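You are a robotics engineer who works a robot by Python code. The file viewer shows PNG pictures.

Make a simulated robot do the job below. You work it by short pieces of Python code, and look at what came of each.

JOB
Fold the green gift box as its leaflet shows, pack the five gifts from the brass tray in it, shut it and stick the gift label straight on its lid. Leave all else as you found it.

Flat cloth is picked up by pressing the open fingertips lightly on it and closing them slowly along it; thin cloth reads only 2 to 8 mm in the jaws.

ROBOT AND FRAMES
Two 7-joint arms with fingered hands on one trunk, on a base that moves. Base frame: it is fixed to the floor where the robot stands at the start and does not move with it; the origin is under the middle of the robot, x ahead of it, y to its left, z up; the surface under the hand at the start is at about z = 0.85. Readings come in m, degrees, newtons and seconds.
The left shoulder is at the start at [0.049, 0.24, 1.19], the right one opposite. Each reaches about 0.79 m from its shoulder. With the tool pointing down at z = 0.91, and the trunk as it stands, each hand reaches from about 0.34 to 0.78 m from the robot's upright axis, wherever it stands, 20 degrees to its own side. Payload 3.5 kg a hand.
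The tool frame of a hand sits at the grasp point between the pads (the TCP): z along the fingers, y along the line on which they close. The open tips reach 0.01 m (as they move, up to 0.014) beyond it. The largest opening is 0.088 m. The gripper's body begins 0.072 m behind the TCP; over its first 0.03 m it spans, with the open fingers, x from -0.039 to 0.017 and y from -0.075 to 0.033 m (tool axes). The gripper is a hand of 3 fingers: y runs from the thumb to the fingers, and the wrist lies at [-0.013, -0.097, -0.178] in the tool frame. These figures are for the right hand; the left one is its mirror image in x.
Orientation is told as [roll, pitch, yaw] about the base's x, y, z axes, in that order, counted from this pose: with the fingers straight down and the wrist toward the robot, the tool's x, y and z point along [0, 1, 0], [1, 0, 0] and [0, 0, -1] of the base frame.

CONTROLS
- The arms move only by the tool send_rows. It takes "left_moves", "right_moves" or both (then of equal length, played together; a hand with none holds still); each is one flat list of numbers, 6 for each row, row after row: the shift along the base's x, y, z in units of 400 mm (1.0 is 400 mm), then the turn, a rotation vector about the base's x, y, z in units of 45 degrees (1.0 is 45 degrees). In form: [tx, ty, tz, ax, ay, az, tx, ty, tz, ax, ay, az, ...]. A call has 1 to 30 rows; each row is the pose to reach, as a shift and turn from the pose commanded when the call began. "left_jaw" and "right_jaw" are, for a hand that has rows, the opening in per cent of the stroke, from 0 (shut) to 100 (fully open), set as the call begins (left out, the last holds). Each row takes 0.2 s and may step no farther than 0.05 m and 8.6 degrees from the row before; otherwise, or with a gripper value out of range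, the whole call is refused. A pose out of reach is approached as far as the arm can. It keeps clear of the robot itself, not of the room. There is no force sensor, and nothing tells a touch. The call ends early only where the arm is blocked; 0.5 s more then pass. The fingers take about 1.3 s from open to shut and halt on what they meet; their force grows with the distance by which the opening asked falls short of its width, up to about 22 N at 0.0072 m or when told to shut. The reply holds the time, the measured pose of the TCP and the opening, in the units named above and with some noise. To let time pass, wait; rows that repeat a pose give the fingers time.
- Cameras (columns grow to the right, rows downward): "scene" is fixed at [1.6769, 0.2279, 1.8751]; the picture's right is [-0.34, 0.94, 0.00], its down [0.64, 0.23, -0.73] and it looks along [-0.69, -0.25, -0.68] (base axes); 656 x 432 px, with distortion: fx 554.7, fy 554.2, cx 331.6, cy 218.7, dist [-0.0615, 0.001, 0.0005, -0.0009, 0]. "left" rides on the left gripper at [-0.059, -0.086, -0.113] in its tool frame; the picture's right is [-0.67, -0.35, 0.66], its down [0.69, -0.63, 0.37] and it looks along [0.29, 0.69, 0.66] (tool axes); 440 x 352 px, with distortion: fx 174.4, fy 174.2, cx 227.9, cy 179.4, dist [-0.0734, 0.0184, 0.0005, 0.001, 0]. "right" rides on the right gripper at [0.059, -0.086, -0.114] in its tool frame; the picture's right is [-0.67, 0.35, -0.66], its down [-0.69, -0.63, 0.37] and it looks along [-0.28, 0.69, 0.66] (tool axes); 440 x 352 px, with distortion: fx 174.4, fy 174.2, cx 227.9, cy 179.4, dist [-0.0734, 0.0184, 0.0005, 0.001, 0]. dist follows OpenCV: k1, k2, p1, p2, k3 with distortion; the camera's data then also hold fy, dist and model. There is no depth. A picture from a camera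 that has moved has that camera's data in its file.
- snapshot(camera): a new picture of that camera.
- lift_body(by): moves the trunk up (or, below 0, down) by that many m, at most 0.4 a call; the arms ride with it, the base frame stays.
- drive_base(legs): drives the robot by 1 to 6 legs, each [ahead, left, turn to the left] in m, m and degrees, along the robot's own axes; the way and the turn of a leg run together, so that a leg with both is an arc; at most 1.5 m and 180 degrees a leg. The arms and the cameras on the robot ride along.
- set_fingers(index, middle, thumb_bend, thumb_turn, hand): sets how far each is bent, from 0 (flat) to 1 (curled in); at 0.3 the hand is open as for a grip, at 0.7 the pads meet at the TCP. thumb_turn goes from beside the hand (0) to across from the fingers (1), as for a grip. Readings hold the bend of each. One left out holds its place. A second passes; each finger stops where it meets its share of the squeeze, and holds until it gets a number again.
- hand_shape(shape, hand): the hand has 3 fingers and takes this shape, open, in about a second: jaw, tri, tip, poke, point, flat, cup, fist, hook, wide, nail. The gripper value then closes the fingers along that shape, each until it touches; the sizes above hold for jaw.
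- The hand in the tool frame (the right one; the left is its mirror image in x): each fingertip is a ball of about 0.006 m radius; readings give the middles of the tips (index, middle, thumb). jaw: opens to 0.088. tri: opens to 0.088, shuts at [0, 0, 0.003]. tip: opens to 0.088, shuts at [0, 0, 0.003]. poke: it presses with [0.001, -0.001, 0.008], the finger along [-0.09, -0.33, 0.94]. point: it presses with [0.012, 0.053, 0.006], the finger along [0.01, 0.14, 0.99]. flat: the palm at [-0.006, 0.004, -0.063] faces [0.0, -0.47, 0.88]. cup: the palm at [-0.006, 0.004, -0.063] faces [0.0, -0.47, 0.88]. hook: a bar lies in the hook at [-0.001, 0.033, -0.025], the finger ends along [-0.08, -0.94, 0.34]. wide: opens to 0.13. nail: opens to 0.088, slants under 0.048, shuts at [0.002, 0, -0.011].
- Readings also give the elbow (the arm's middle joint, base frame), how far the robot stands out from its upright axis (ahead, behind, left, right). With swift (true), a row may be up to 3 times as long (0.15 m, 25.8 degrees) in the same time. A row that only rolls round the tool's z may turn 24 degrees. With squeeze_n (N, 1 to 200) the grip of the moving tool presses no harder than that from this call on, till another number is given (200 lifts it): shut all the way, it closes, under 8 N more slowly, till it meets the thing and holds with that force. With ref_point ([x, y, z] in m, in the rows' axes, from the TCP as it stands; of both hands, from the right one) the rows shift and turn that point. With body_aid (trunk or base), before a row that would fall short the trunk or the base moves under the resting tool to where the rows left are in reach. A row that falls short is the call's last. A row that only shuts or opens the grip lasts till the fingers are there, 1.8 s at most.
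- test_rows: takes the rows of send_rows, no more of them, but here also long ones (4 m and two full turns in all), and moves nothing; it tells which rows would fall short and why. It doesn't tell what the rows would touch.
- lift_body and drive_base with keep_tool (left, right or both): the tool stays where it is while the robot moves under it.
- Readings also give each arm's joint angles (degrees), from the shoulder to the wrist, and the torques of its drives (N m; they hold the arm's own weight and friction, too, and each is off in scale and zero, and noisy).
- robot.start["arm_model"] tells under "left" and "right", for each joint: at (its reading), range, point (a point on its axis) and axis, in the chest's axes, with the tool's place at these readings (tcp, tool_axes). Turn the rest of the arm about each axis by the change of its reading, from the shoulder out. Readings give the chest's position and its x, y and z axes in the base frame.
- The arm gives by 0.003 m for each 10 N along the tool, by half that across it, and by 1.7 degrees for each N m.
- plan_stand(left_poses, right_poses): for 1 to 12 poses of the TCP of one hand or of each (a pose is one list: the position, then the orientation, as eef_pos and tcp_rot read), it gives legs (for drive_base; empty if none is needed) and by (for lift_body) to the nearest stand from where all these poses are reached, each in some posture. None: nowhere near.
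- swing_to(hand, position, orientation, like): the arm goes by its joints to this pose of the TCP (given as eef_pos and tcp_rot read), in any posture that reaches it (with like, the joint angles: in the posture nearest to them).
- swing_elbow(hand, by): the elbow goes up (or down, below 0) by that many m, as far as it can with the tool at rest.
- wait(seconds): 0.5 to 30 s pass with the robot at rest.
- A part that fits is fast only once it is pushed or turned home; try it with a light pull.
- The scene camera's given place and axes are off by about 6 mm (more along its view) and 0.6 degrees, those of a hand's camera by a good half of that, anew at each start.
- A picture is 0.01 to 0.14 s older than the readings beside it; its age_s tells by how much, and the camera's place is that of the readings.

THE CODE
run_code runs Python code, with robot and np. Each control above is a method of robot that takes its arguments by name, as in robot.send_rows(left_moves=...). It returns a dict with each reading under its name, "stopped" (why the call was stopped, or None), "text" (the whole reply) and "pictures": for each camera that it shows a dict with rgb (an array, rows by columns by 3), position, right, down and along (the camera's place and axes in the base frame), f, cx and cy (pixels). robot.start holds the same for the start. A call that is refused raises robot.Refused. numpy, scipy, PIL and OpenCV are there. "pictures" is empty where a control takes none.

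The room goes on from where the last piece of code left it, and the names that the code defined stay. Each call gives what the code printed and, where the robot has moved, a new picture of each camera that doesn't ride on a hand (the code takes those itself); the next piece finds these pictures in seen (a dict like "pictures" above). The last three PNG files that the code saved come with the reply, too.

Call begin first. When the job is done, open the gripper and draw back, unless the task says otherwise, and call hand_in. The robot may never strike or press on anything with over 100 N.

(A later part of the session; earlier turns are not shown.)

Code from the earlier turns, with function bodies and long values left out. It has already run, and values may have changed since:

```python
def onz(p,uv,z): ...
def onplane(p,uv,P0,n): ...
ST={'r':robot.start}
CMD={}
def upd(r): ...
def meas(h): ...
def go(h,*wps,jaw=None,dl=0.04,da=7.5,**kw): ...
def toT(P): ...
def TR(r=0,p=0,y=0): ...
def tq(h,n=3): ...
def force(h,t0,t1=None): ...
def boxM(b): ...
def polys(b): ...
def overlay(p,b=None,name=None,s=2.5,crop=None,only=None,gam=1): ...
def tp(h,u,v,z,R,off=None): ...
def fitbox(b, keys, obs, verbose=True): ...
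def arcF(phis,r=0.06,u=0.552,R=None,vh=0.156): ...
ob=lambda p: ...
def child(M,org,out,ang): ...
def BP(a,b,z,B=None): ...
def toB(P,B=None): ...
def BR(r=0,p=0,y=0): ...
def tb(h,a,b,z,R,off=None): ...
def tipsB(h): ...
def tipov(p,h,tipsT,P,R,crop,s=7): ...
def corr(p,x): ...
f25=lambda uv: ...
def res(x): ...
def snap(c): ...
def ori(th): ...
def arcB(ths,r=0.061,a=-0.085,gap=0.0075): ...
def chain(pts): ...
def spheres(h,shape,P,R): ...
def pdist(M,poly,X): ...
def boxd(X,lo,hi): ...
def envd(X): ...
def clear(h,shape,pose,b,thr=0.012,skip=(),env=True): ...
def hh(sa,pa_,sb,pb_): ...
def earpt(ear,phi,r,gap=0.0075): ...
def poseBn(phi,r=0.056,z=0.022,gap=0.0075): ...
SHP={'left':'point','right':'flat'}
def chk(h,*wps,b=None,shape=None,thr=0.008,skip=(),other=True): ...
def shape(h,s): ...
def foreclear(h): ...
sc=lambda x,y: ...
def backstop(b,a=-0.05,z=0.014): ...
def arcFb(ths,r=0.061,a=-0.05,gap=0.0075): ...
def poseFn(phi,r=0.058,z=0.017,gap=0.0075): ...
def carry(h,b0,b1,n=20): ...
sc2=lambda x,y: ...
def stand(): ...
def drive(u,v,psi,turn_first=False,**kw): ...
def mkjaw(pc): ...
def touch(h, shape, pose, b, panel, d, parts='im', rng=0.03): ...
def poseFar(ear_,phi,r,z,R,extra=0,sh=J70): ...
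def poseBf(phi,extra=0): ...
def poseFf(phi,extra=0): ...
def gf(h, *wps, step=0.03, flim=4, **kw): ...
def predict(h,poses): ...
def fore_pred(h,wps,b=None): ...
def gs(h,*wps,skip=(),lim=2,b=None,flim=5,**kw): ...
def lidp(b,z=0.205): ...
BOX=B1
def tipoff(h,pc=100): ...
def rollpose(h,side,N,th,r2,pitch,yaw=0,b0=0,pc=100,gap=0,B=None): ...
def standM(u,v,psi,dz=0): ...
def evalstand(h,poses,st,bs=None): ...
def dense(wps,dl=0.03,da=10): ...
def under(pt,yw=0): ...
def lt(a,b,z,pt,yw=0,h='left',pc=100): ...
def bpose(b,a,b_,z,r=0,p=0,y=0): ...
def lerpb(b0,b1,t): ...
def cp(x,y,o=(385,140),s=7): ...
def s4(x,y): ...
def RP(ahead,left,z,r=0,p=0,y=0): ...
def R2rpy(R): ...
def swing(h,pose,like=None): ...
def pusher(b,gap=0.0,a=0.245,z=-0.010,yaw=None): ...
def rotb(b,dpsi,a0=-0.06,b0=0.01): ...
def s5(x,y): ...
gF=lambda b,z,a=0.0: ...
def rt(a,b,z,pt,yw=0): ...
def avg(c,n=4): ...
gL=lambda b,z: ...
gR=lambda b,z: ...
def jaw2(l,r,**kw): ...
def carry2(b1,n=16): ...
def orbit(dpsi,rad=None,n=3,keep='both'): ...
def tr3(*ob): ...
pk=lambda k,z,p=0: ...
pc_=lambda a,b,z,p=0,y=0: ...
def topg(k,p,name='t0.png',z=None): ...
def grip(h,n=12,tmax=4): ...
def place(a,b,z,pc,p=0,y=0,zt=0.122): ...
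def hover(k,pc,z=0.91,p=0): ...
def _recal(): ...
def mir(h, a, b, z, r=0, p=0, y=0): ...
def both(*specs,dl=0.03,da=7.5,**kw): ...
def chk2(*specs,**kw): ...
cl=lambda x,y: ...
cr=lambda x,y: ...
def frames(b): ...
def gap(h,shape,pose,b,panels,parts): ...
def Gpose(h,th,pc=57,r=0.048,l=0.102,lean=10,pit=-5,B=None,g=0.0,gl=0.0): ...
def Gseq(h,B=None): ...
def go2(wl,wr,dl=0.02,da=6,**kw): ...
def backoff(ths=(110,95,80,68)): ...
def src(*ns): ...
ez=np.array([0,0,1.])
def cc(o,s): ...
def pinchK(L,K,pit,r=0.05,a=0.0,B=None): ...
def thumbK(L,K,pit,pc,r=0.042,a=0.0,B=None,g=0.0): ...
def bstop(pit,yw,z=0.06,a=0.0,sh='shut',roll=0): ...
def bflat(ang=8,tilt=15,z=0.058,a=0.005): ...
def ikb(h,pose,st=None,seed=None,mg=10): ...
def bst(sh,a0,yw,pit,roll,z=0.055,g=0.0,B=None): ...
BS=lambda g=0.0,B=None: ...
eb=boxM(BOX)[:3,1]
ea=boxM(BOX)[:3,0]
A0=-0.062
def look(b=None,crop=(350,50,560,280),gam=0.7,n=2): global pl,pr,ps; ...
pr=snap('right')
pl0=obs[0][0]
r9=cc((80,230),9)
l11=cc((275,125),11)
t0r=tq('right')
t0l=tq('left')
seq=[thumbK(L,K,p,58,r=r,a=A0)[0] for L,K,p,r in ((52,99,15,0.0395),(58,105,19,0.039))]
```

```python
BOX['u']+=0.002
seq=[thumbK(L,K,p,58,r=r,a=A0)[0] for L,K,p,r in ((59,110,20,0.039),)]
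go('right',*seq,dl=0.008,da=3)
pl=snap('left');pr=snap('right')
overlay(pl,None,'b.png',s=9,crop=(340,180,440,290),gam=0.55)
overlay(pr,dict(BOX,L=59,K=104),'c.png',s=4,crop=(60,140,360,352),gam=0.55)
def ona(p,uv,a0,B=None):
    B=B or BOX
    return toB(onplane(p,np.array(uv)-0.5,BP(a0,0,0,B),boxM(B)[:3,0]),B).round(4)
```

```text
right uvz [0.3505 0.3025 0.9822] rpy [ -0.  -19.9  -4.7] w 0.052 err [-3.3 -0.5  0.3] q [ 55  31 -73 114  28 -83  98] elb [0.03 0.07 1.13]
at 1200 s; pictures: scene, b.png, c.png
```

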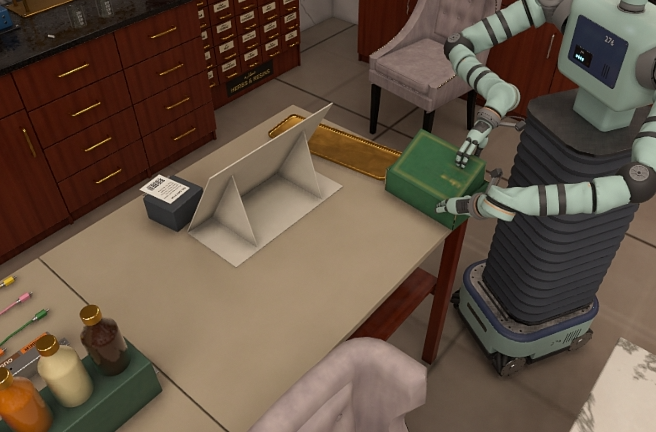

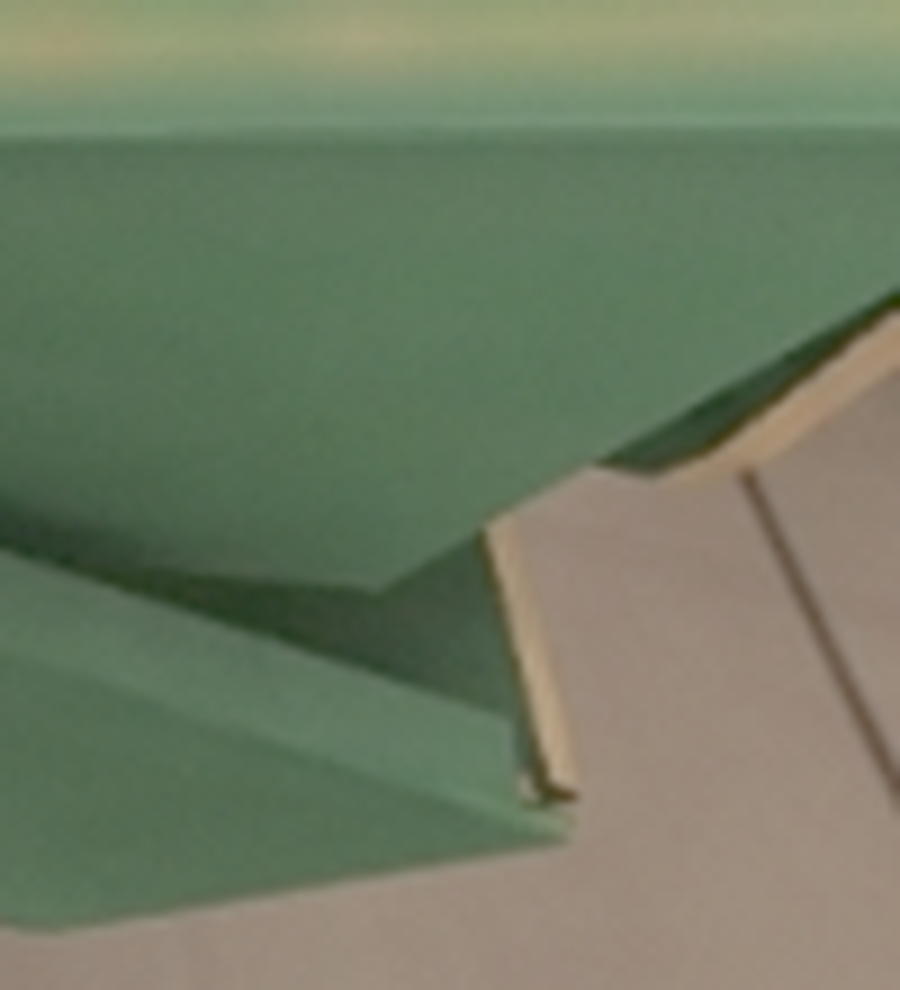

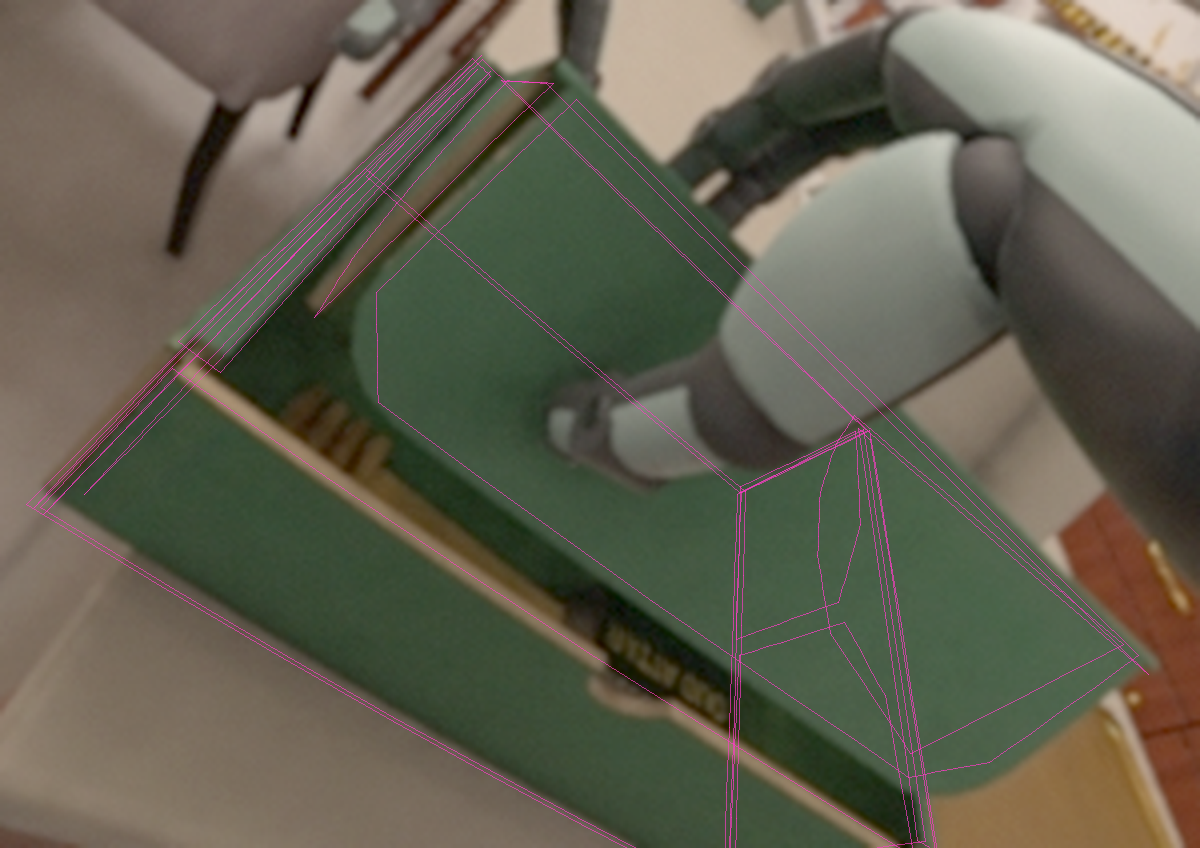

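```python
l9=cc((340,180),9);r4=cc((60,140),4)
o1=ona(pl,l9(898,368),-0.103);o2=ona(pl,l9(790,448),-0.103);print('outer face',o1,o2,'angle',np.degrees(np.arctan2(o2[1]-o1[1],o1[2]-o2[2])))
print('wall top N end',ona(pl,l9(545,790),-0.118),ona(pl,l9(578,792),-0.118))
for x in ((492,530),(520,670)): print('wall inner edge',toB(onz(pl,np.array(l9(*x))-0.5,0.853+0.0765)).round(4))
c=toB(pr['position']);print('cam',c)
for nm,x in (('tip',(420,455)),('tip',(650,615)),('tip',(900,785)),('wall',(215,378)),('wall',(560,612)),('wall',(890,830))):
    q=[toB(onz(pr,np.array(r4(*x))-0.5,0.853+z)).round(4) for z in (0.0765,0.09,0.095)];print(nm,q)
```

```text
outer face [-0.103  -0.0592  0.1232] [-0.103  -0.0633  0.1121] angle -20.272685613309832
wall top N end [-0.118  -0.0713  0.0783] [-0.118  -0.0726  0.0799]
wall inner edge [-0.0933 -0.0745  0.0765]
wall inner edge [-0.1067 -0.0737  0.0765]
cam [-0.11779072 -0.15437406  0.20452304]
tip [array([-0.0714, -0.0643,  0.0765]), array([-0.0763, -0.0738,  0.09  ]), array([-0.0781, -0.0773,  0.095 ])]
tip [array([-0.0016, -0.0637,  0.0765]), array([-0.0139, -0.0732,  0.09  ]), array([-0.0184, -0.0768,  0.095 ])]
tip [array([ 0.1041, -0.0639,  0.0765]), array([ 0.0807, -0.0735,  0.09  ]), array([ 0.0721, -0.077 ,  0.095 ])]
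wall [array([-0.1126, -0.0763,  0.0765]), array([-0.1131, -0.0846,  0.09  ]), array([-0.1133, -0.0876,  0.095 ])]
wall [array([-0.0274, -0.0753,  0.0765]), array([-0.037 , -0.0836,  0.09  ]), array([-0.0405, -0.0867,  0.095 ])]
wall [array([ 0.0957, -0.0767,  0.0765]), array([ 0.0732, -0.0849,  0.09  ]), array([ 0.0648, -0.0879,  0.095 ])]
at 1200 s; pictures: none, as the robot has not moved
```

```python
seq=[thumbK(L,K,p,58,r=r,a=A0)[0] for L,K,p,r in ((60,113,21,0.039),(64,113,23,0.0385),(68,109,25,0.038))]
go('right',*seq,dl=0.007,da=3)
pl=snap('left');pr=snap('right')
overlay(pl,None,'b.png',s=6,crop=(280,150,440,300),gam=0.55)
overlay(pr,None,'c.png',s=4,crop=(60,140,360,352),gam=0.55)
```

```text
right uvz [0.3449 0.3029 0.9628] rpy [ -0.  -25.   -4.7] w 0.052 err [-2.5 -0.6  0.3] q [ 50  31 -75 114  16 -79 100] elb [0.01 0.07 1.1 ]
at 1201 s; pictures: scene, b.png, c.png
```

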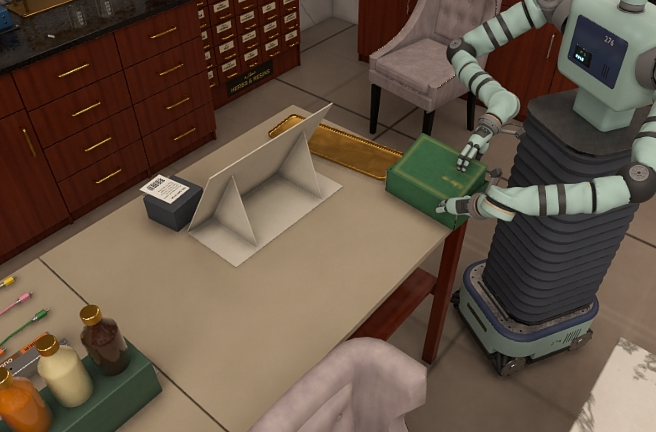

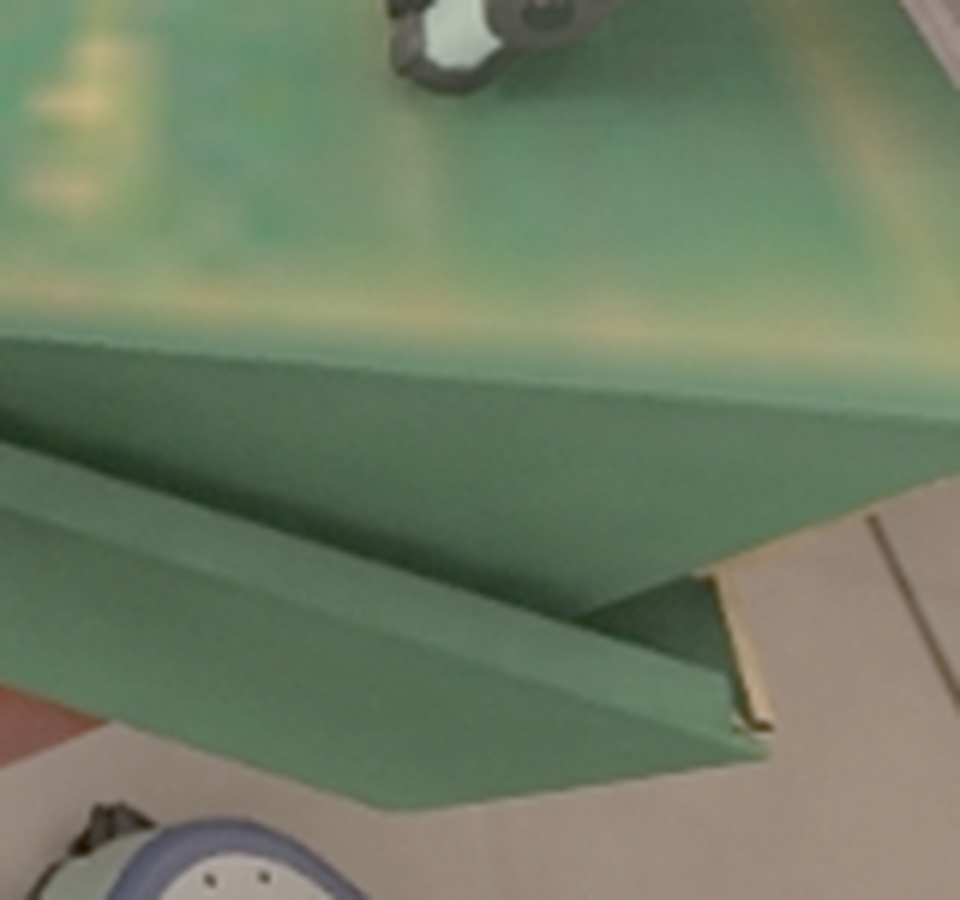

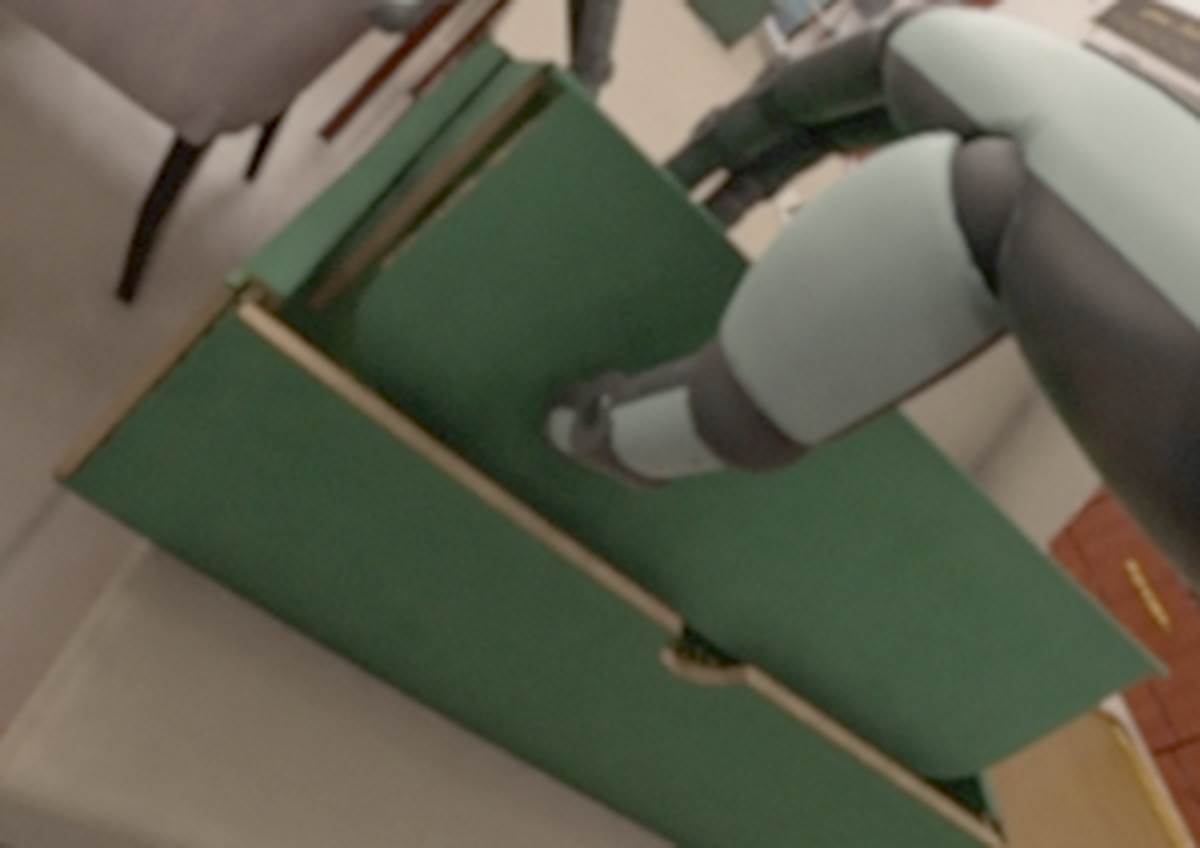

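```python
go('right',thumbK(70.5,100,25,58,r=0.038,a=A0)[0],dl=0.007,da=3,quiet=True)
upd(robot.set_fingers(thumb_bend=0.27,hand='right'))
ft=np.array(ST['r']['right_fingertips']);print(ft.round(4))
P,R=CMD['right'];tipw=P+R@ft[0];Ml=frames(dict(BOX,L=70.5))['L'];loc=np.linalg.inv(Ml)@np.r_[tipw,1];print(loc.round(4))
def lidpush(L,pit,l=loc[0],y=loc[1],pen=0.0,B=None):
    M=frames(dict(B or BOX,L=L))['L'];R=TR(0,-pit,90+BOX['yaw'])
    return ((M@np.array([l,y,-0.009+pen,1]))[:3]-R@ft[0],R)
seq=[lidpush(L,p,l=loc[0]+0.001*i,pen=0.001) for i,(L,p) in enumerate(((72,25),(76,25),(80,25),(85,25)))]
print([toB(P+R@ft[2]).round(3) for P,R in seq+[lidpush(90,25)]])
go('right',*seq,dl=0.006,da=3)
look(dict(BOX,L=84,K=90),n=1)
```

```text
[[ 0.0054  0.0318  0.0044]
 [-0.0089  0.0322  0.0042]
 [-0.0034 -0.0523  0.    ]]
[ 0.1037  0.0678 -0.0052  1.    ]
[array([-0.059, -0.096,  0.083]), array([-0.059, -0.1  ,  0.076]), array([-0.059, -0.103,  0.069]), array([-0.059, -0.105,  0.06 ]), array([-0.059, -0.103,  0.052])]
right uvz [0.3312 0.3032 0.9357] rpy [  0.  -25.1  -4.8] w 0.0704 err [-0.5 -1.6  0.4] q [ 47  32 -78 113  10 -78 102] elb [0.   0.07 1.09]
at 1205 s; pictures: scene, a.png, b.png, c.png
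```

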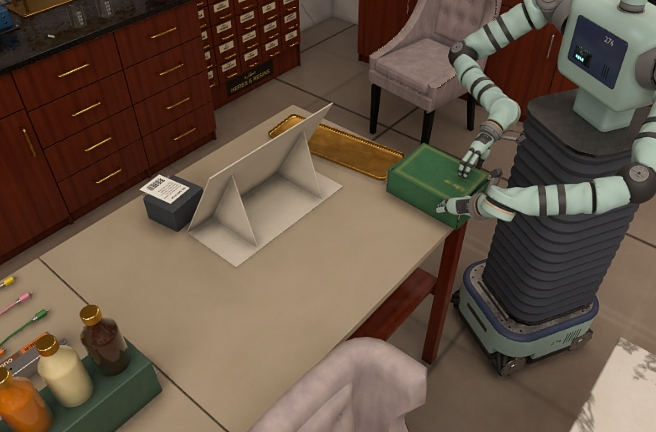

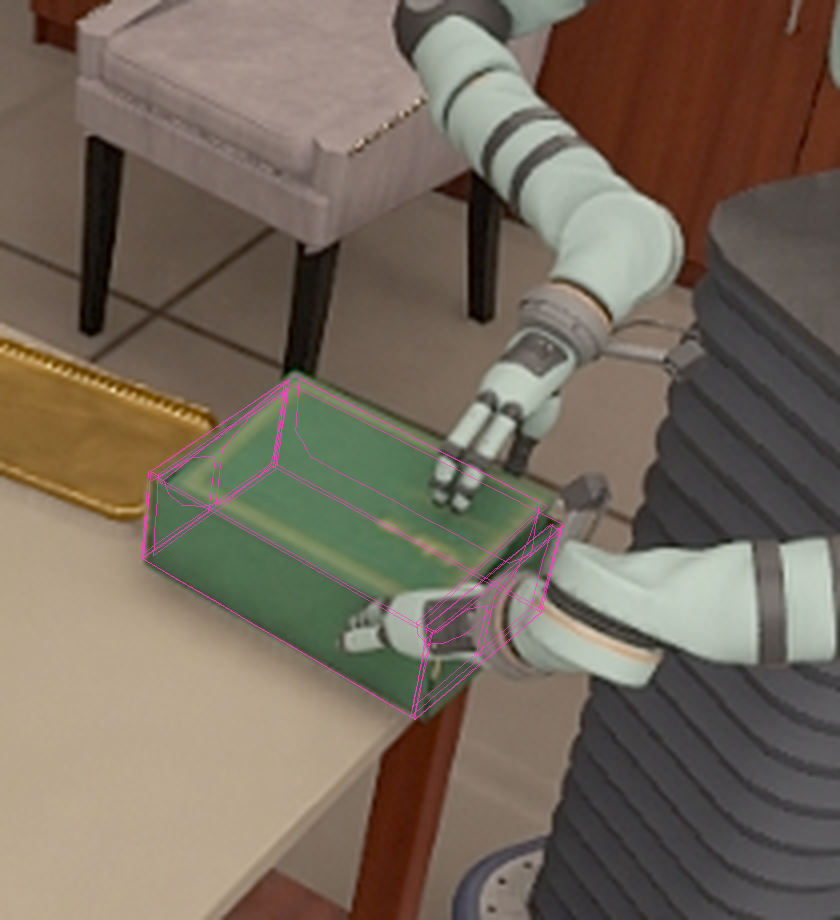

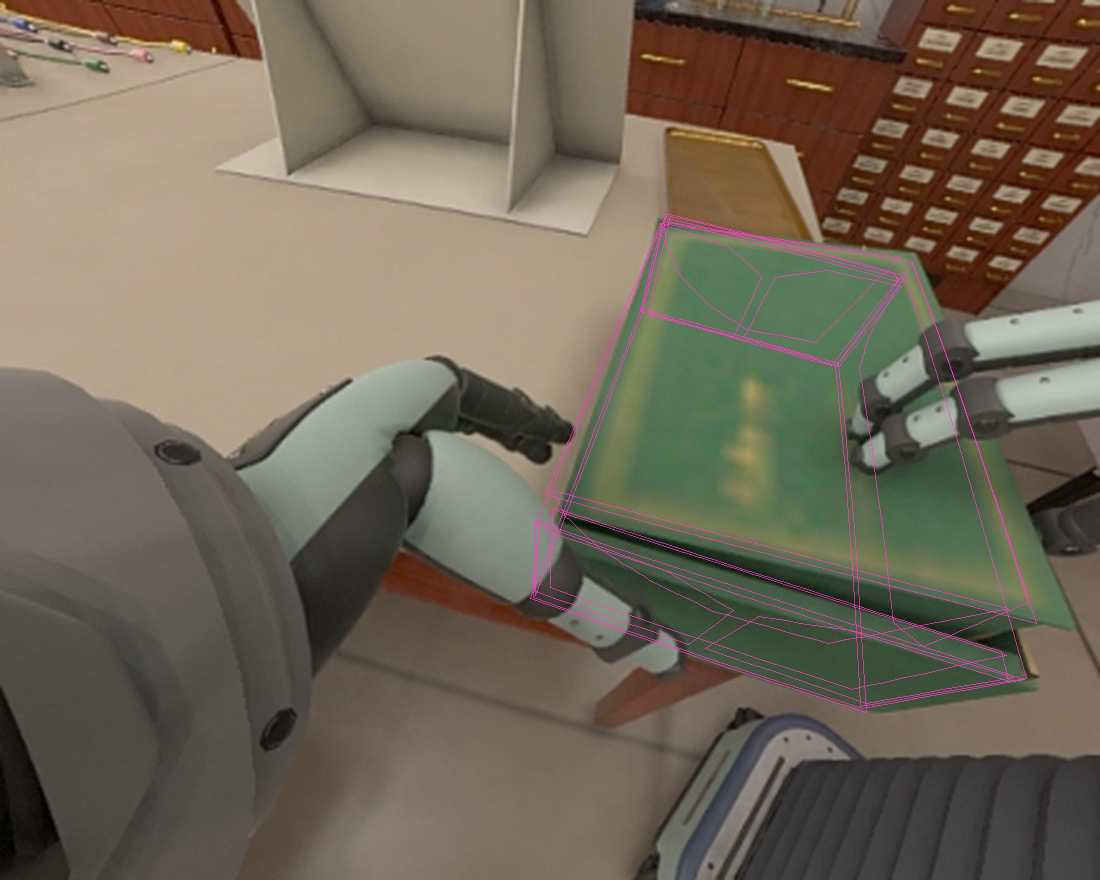

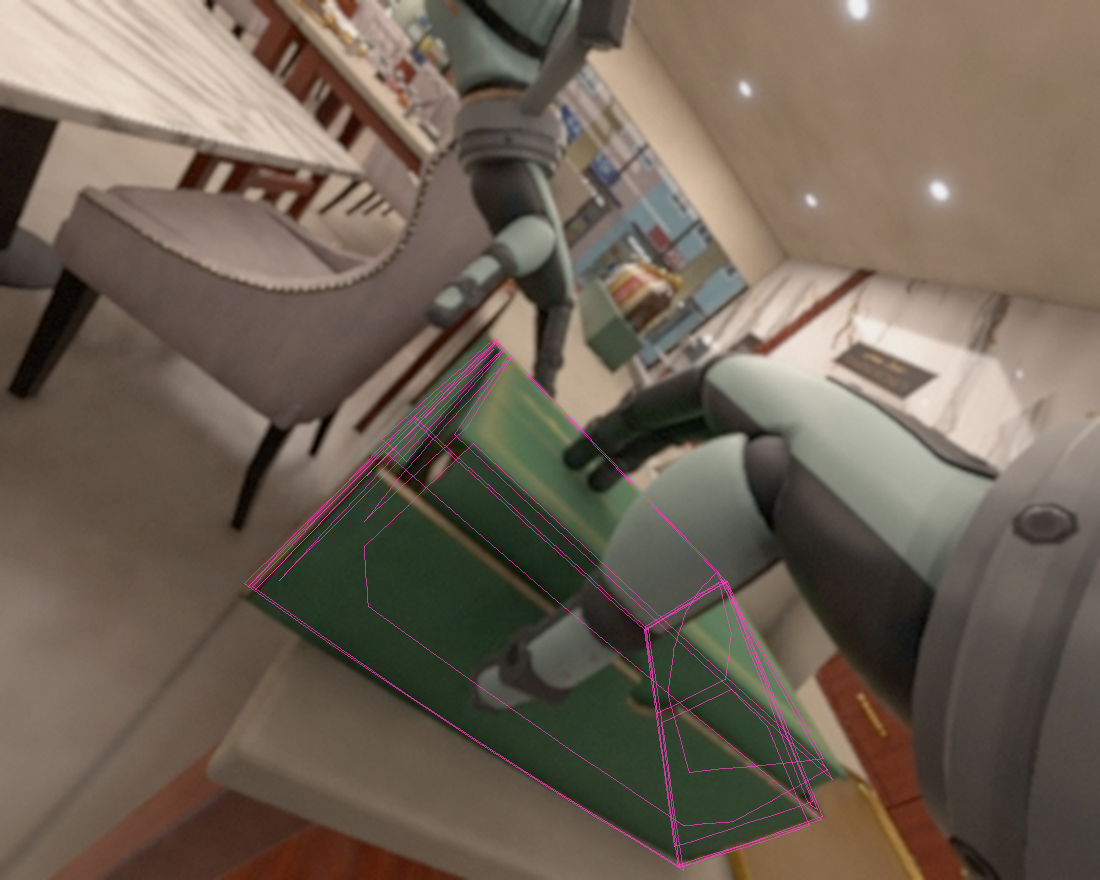

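```python
t0r=tq('right')
P,R=CMD['right']
for dz in (0.005,0.009,0.012,0.0145):
    go('right',(P-dz*ez,R),dl=0.003,quiet=True);upd(robot.wait(seconds=0.5))
    print(dz,tipsB('right')[:2].round(4).tolist(),force('right',t0r).round(1),((meas('right')[0]-CMD['right'][0])*1000).round(1))
BOX['u']-=0.004
ps=avg('scene',2);pl=avg('left',2);pr=avg('right',2)
overlay(ps,None,'a.png',s=6,crop=(370,120,520,250),gam=0.7)
overlay(pl,None,'b.png',s=4.5,crop=(200,80,440,300),gam=0.6)
overlay(pr,None,'c.png',s=4,crop=(60,110,360,352),gam=0.55)
```

```text
0.005 [[-0.0673, -0.0273, 0.088], [-0.0535, -0.0268, 0.088]] [ 2.5  1.3 -0.7] [-1.3  0.1 -0.3]
0.009 [[-0.0674, -0.0286, 0.0838], [-0.0533, -0.0282, 0.0848]] [1.  0.3 0.1] [-1.7  0.6  1.1]
0.012 [[-0.0666, -0.0277, 0.0801], [-0.0524, -0.0279, 0.0819]] [ 0.6  0.2 -0. ] [-1.2 -0.5  0.4]
0.0145 [[-0.0664, -0.0271, 0.0787], [-0.0522, -0.0273, 0.0805]] [ 1.2 -0.5 -0.6] [-0.8 -0.9  1.5]
at 1211 s; pictures: scene, a.png, b.png, c.png
```

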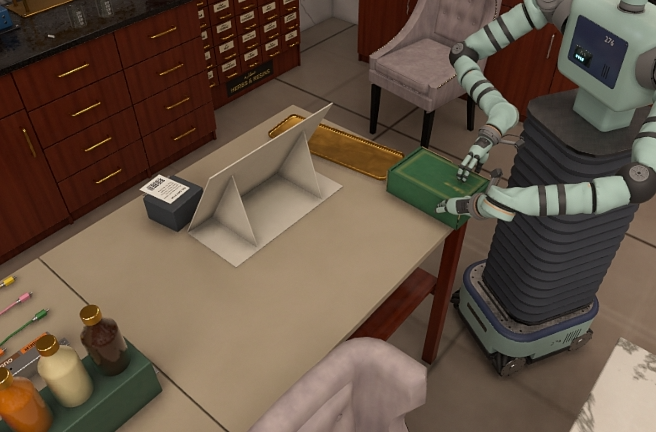

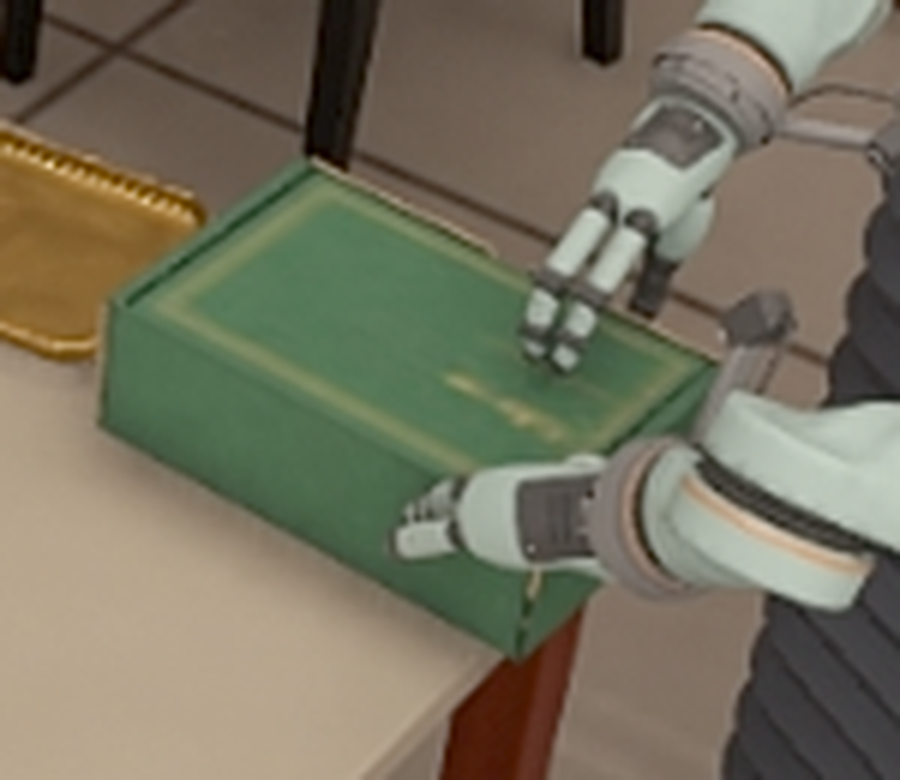

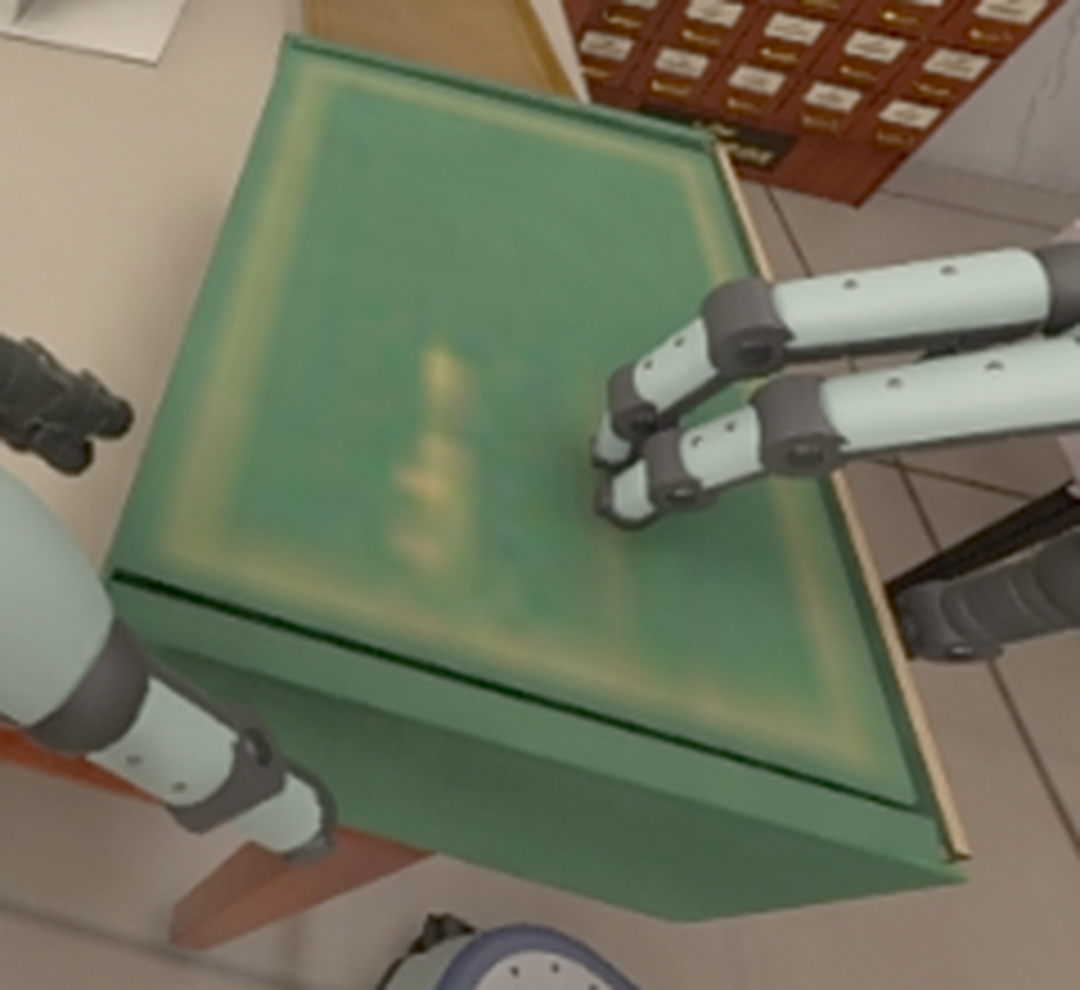

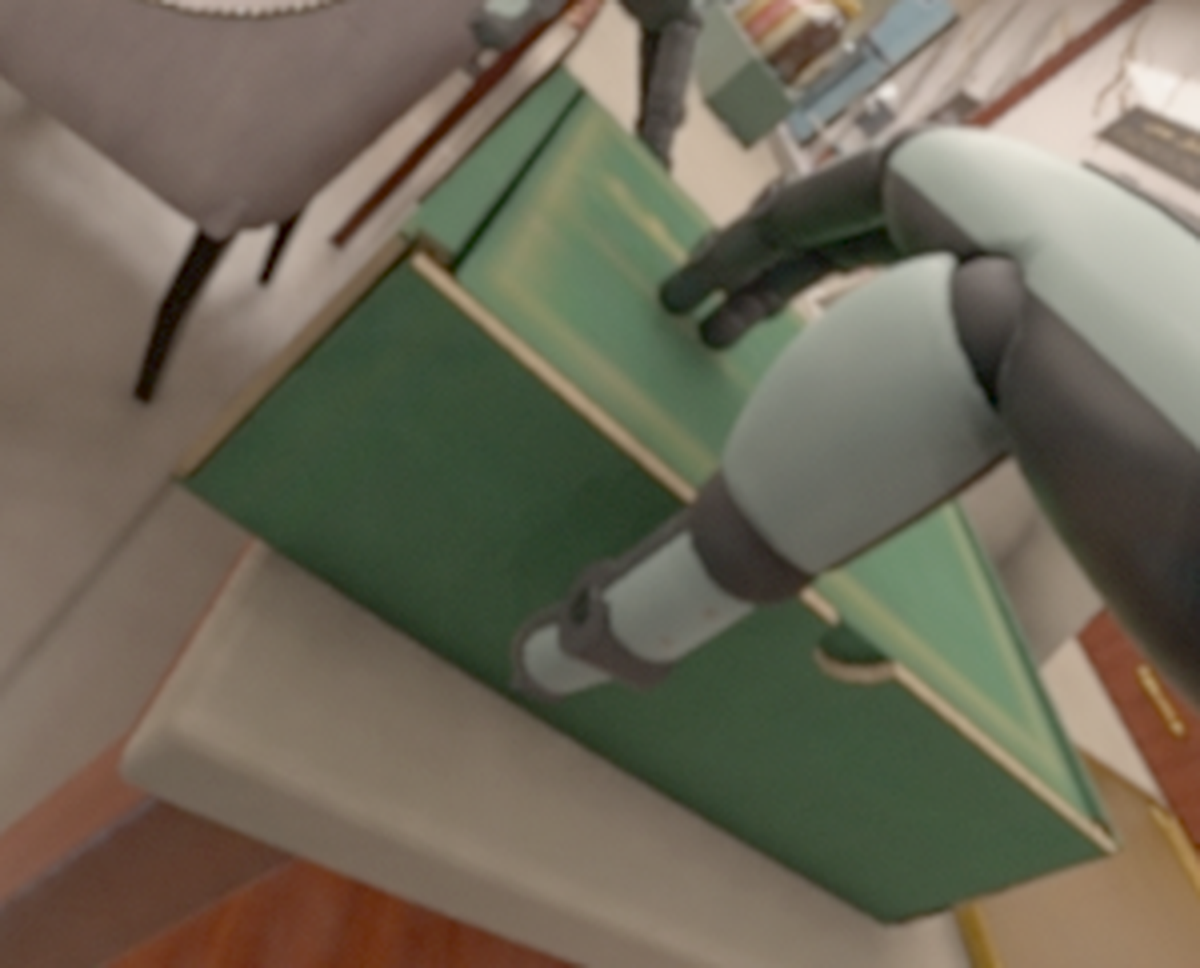

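```python
upd(robot.wait(seconds=20))
P,R=CMD['right']
go('right',(P+0.012*ez,R),(P+0.03*ez-0.005*eb,R),dl=0.004)
upd(robot.wait(seconds=3))
ps=avg('scene',2);pl=avg('left',2);pr=avg('right',2)
overlay(ps,None,'a.png',s=6,crop=(370,120,520,250),gam=0.7)
overlay(pl,None,'b.png',s=4.5,crop=(200,80,440,300),gam=0.6)
overlay(pr,None,'c.png',s=4,crop=(60,110,360,352),gam=0.55)
```

```text
right uvz [0.3255 0.3048 0.95  ] rpy [  0.  -24.9  -4.7] w 0.0696 err [-1.2 -0.4 -0.8] q [ 47  32 -77 116  13 -80 101] elb [-0.    0.07  1.09]
at 1236 s; pictures: scene, a.png, b.png, c.png
```

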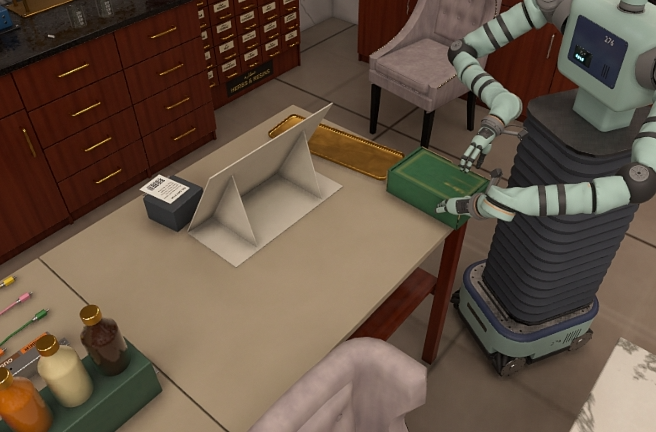

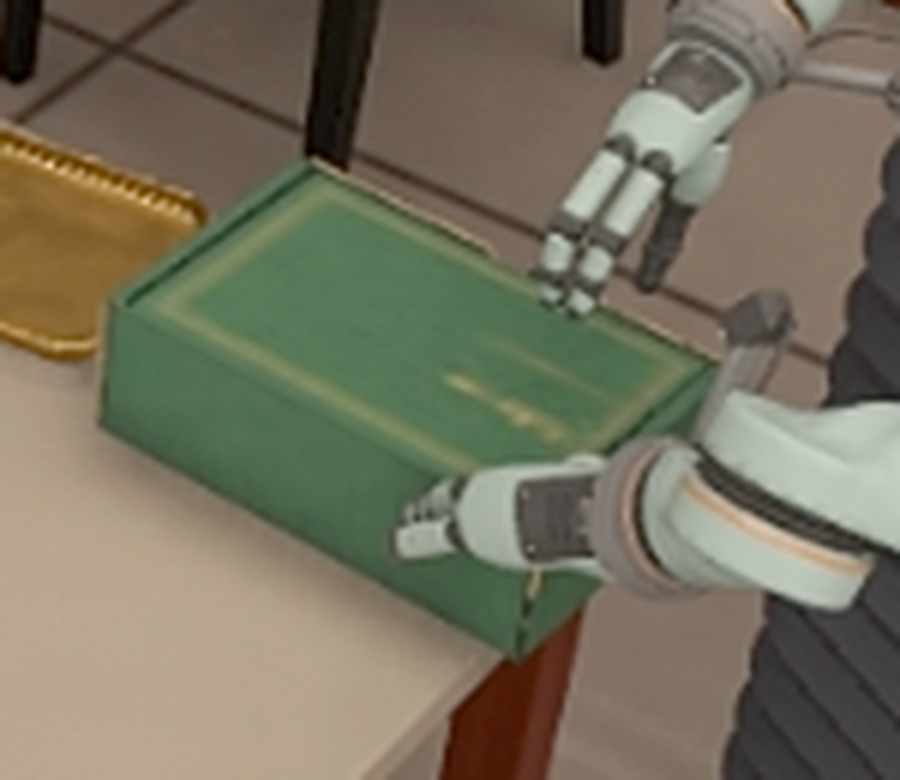

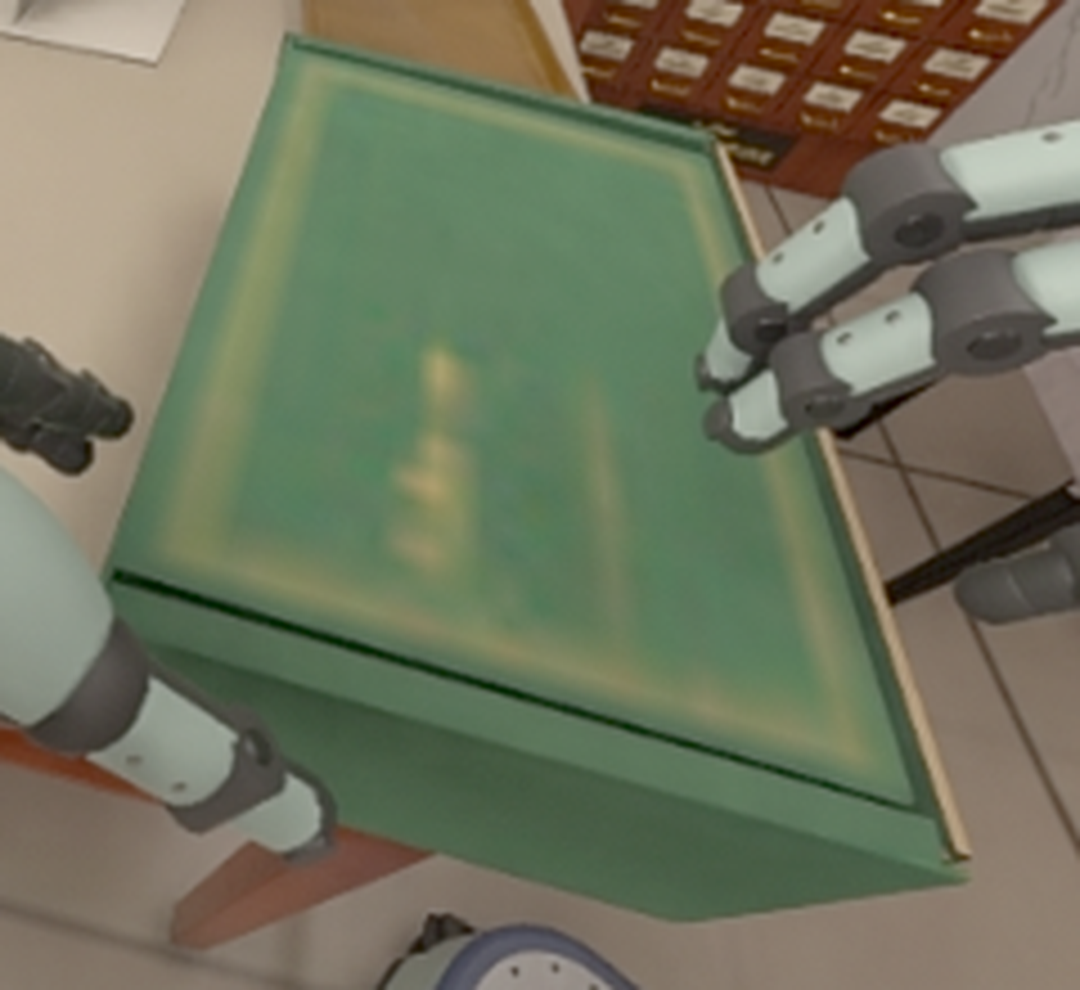

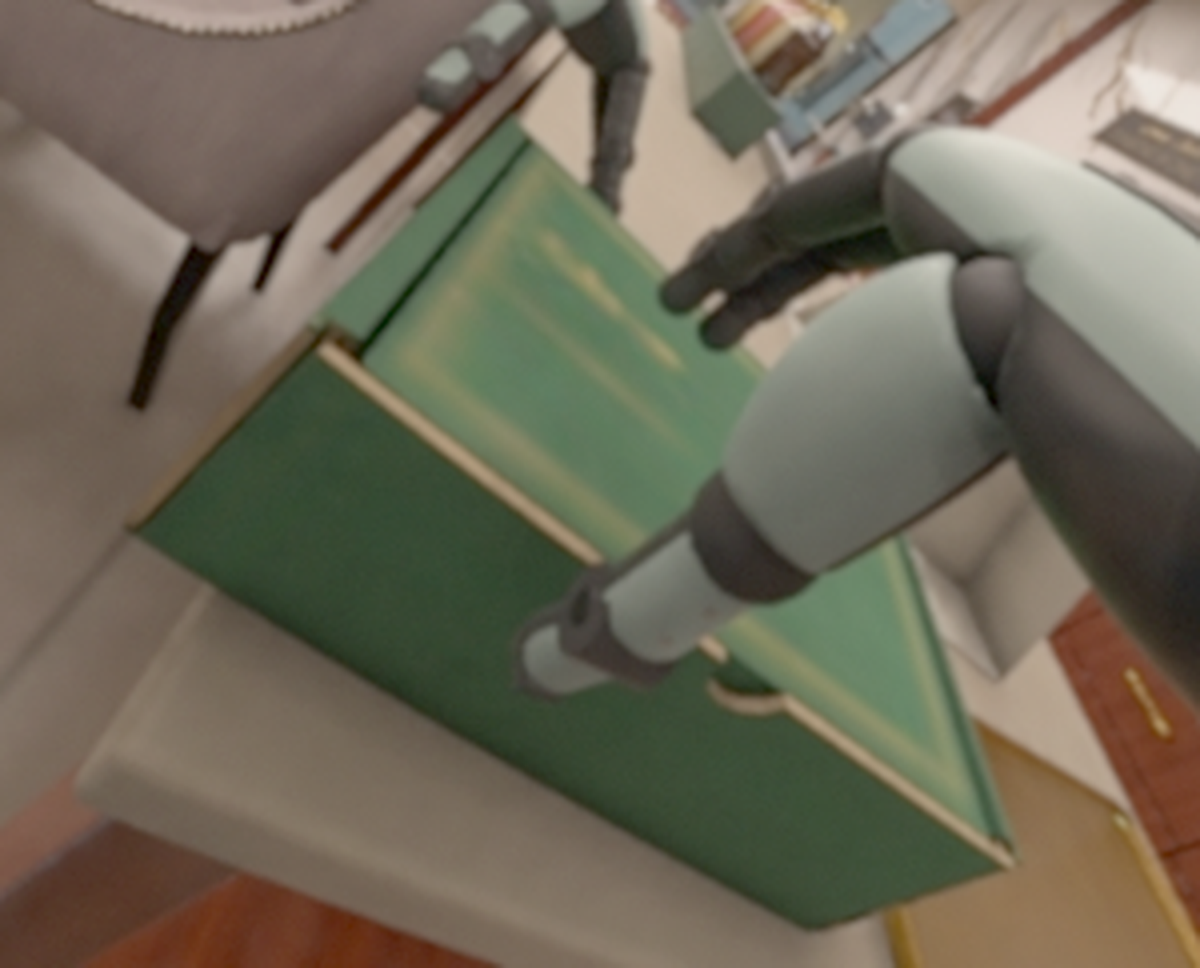

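```python
BOX.update(L=91,K=86,Dn=92,Df=93)
for x in ((70,222),(215,138),(143,180),(5,262)): print(toT(onz(ps,x,0.0)).round(3))
Pb=CMD['left'];SHP['right']='jaw'
wl=[(Pb[0]+0.015*eb,Pb[1]),(Pb[0]+0.015*eb-0.05*ea+0.03*ez,Pb[1]),(Pb[0]-0.06*ea+0.14*ez-0.03*eb,Pb[1]),RP(0.47,0.22,1.07,0,-25,-20)]
wr=[(CMD['right'][0]+0.06*ez,CMD['right'][1]),RP(0.47,-0.2,1.07,0,-25,20)]
print(chk('left',*wl),fore_pred('left',wl));print(chk('right',*wr),fore_pred('right',wr))
print(toT(wl[-1][0]),toT(wr[-1][0]))
```

```text
[ 0.798 -1.503  0.   ]
[-0.16  -1.496  0.   ]
[ 0.357 -1.496  0.   ]
[ 1.148 -1.494  0.   ]
{} ({}, array([0.33, 0.87, 1.23]), array([ 37.,  78., -48., 130.,  34., -49.,  79.]))
{} ({}, array([-0.15, -0.03,  1.25]), array([ 49.,  78., -62., 132.,  29., -53.,  91.]))
[0.46937341 0.45567326 1.07      ] [0.26000856 0.09157663 1.07      ]
at 1236 s; pictures: none, as the robot has not moved
```

```python
go('left',*wl);go('right',*wr)
jaw2(0,0);SHP.update(left='shut',right='shut')
drive(-0.14,0.235,-3)
look(crop=(330,70,560,270))
```

```text
left uvz [0.4698 0.4557 1.0704] rpy [ -0.3 -25.1 -49.9] w 0.0824 err [0.4 0.  0.4] q [ 36  78 -47 130  34 -49  78] elb [0.33 0.87 1.23]
right uvz [0.2595 0.0908 1.0705] rpy [ -0.  -25.4  -9.7] w 0.0696 err [-0.5 -0.8  0.5] q [ 50  78 -62 131  28 -53  91] elb [-0.15 -0.03  1.25]
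drive None [-0.138  0.233 -2.9  ]
left uvz [0.3385 0.4321 1.0679] rpy [ -0.  -25.  -23.1] w 0.0 err [0. 0. 0.] q [ 36  78 -47 130  34 -49  78] elb [0.03 0.74 1.23]
right uvz [0.3168 0.012  1.0693] rpy [ -0.1 -25.1  17.3] w 0.0004 err [0. 0. 0.] q [ 50  78 -62 131  28 -53  91] elb [ 0.01 -0.28  1.25]
at 1252 s; pictures: scene, a.png, b.png, c.png
```

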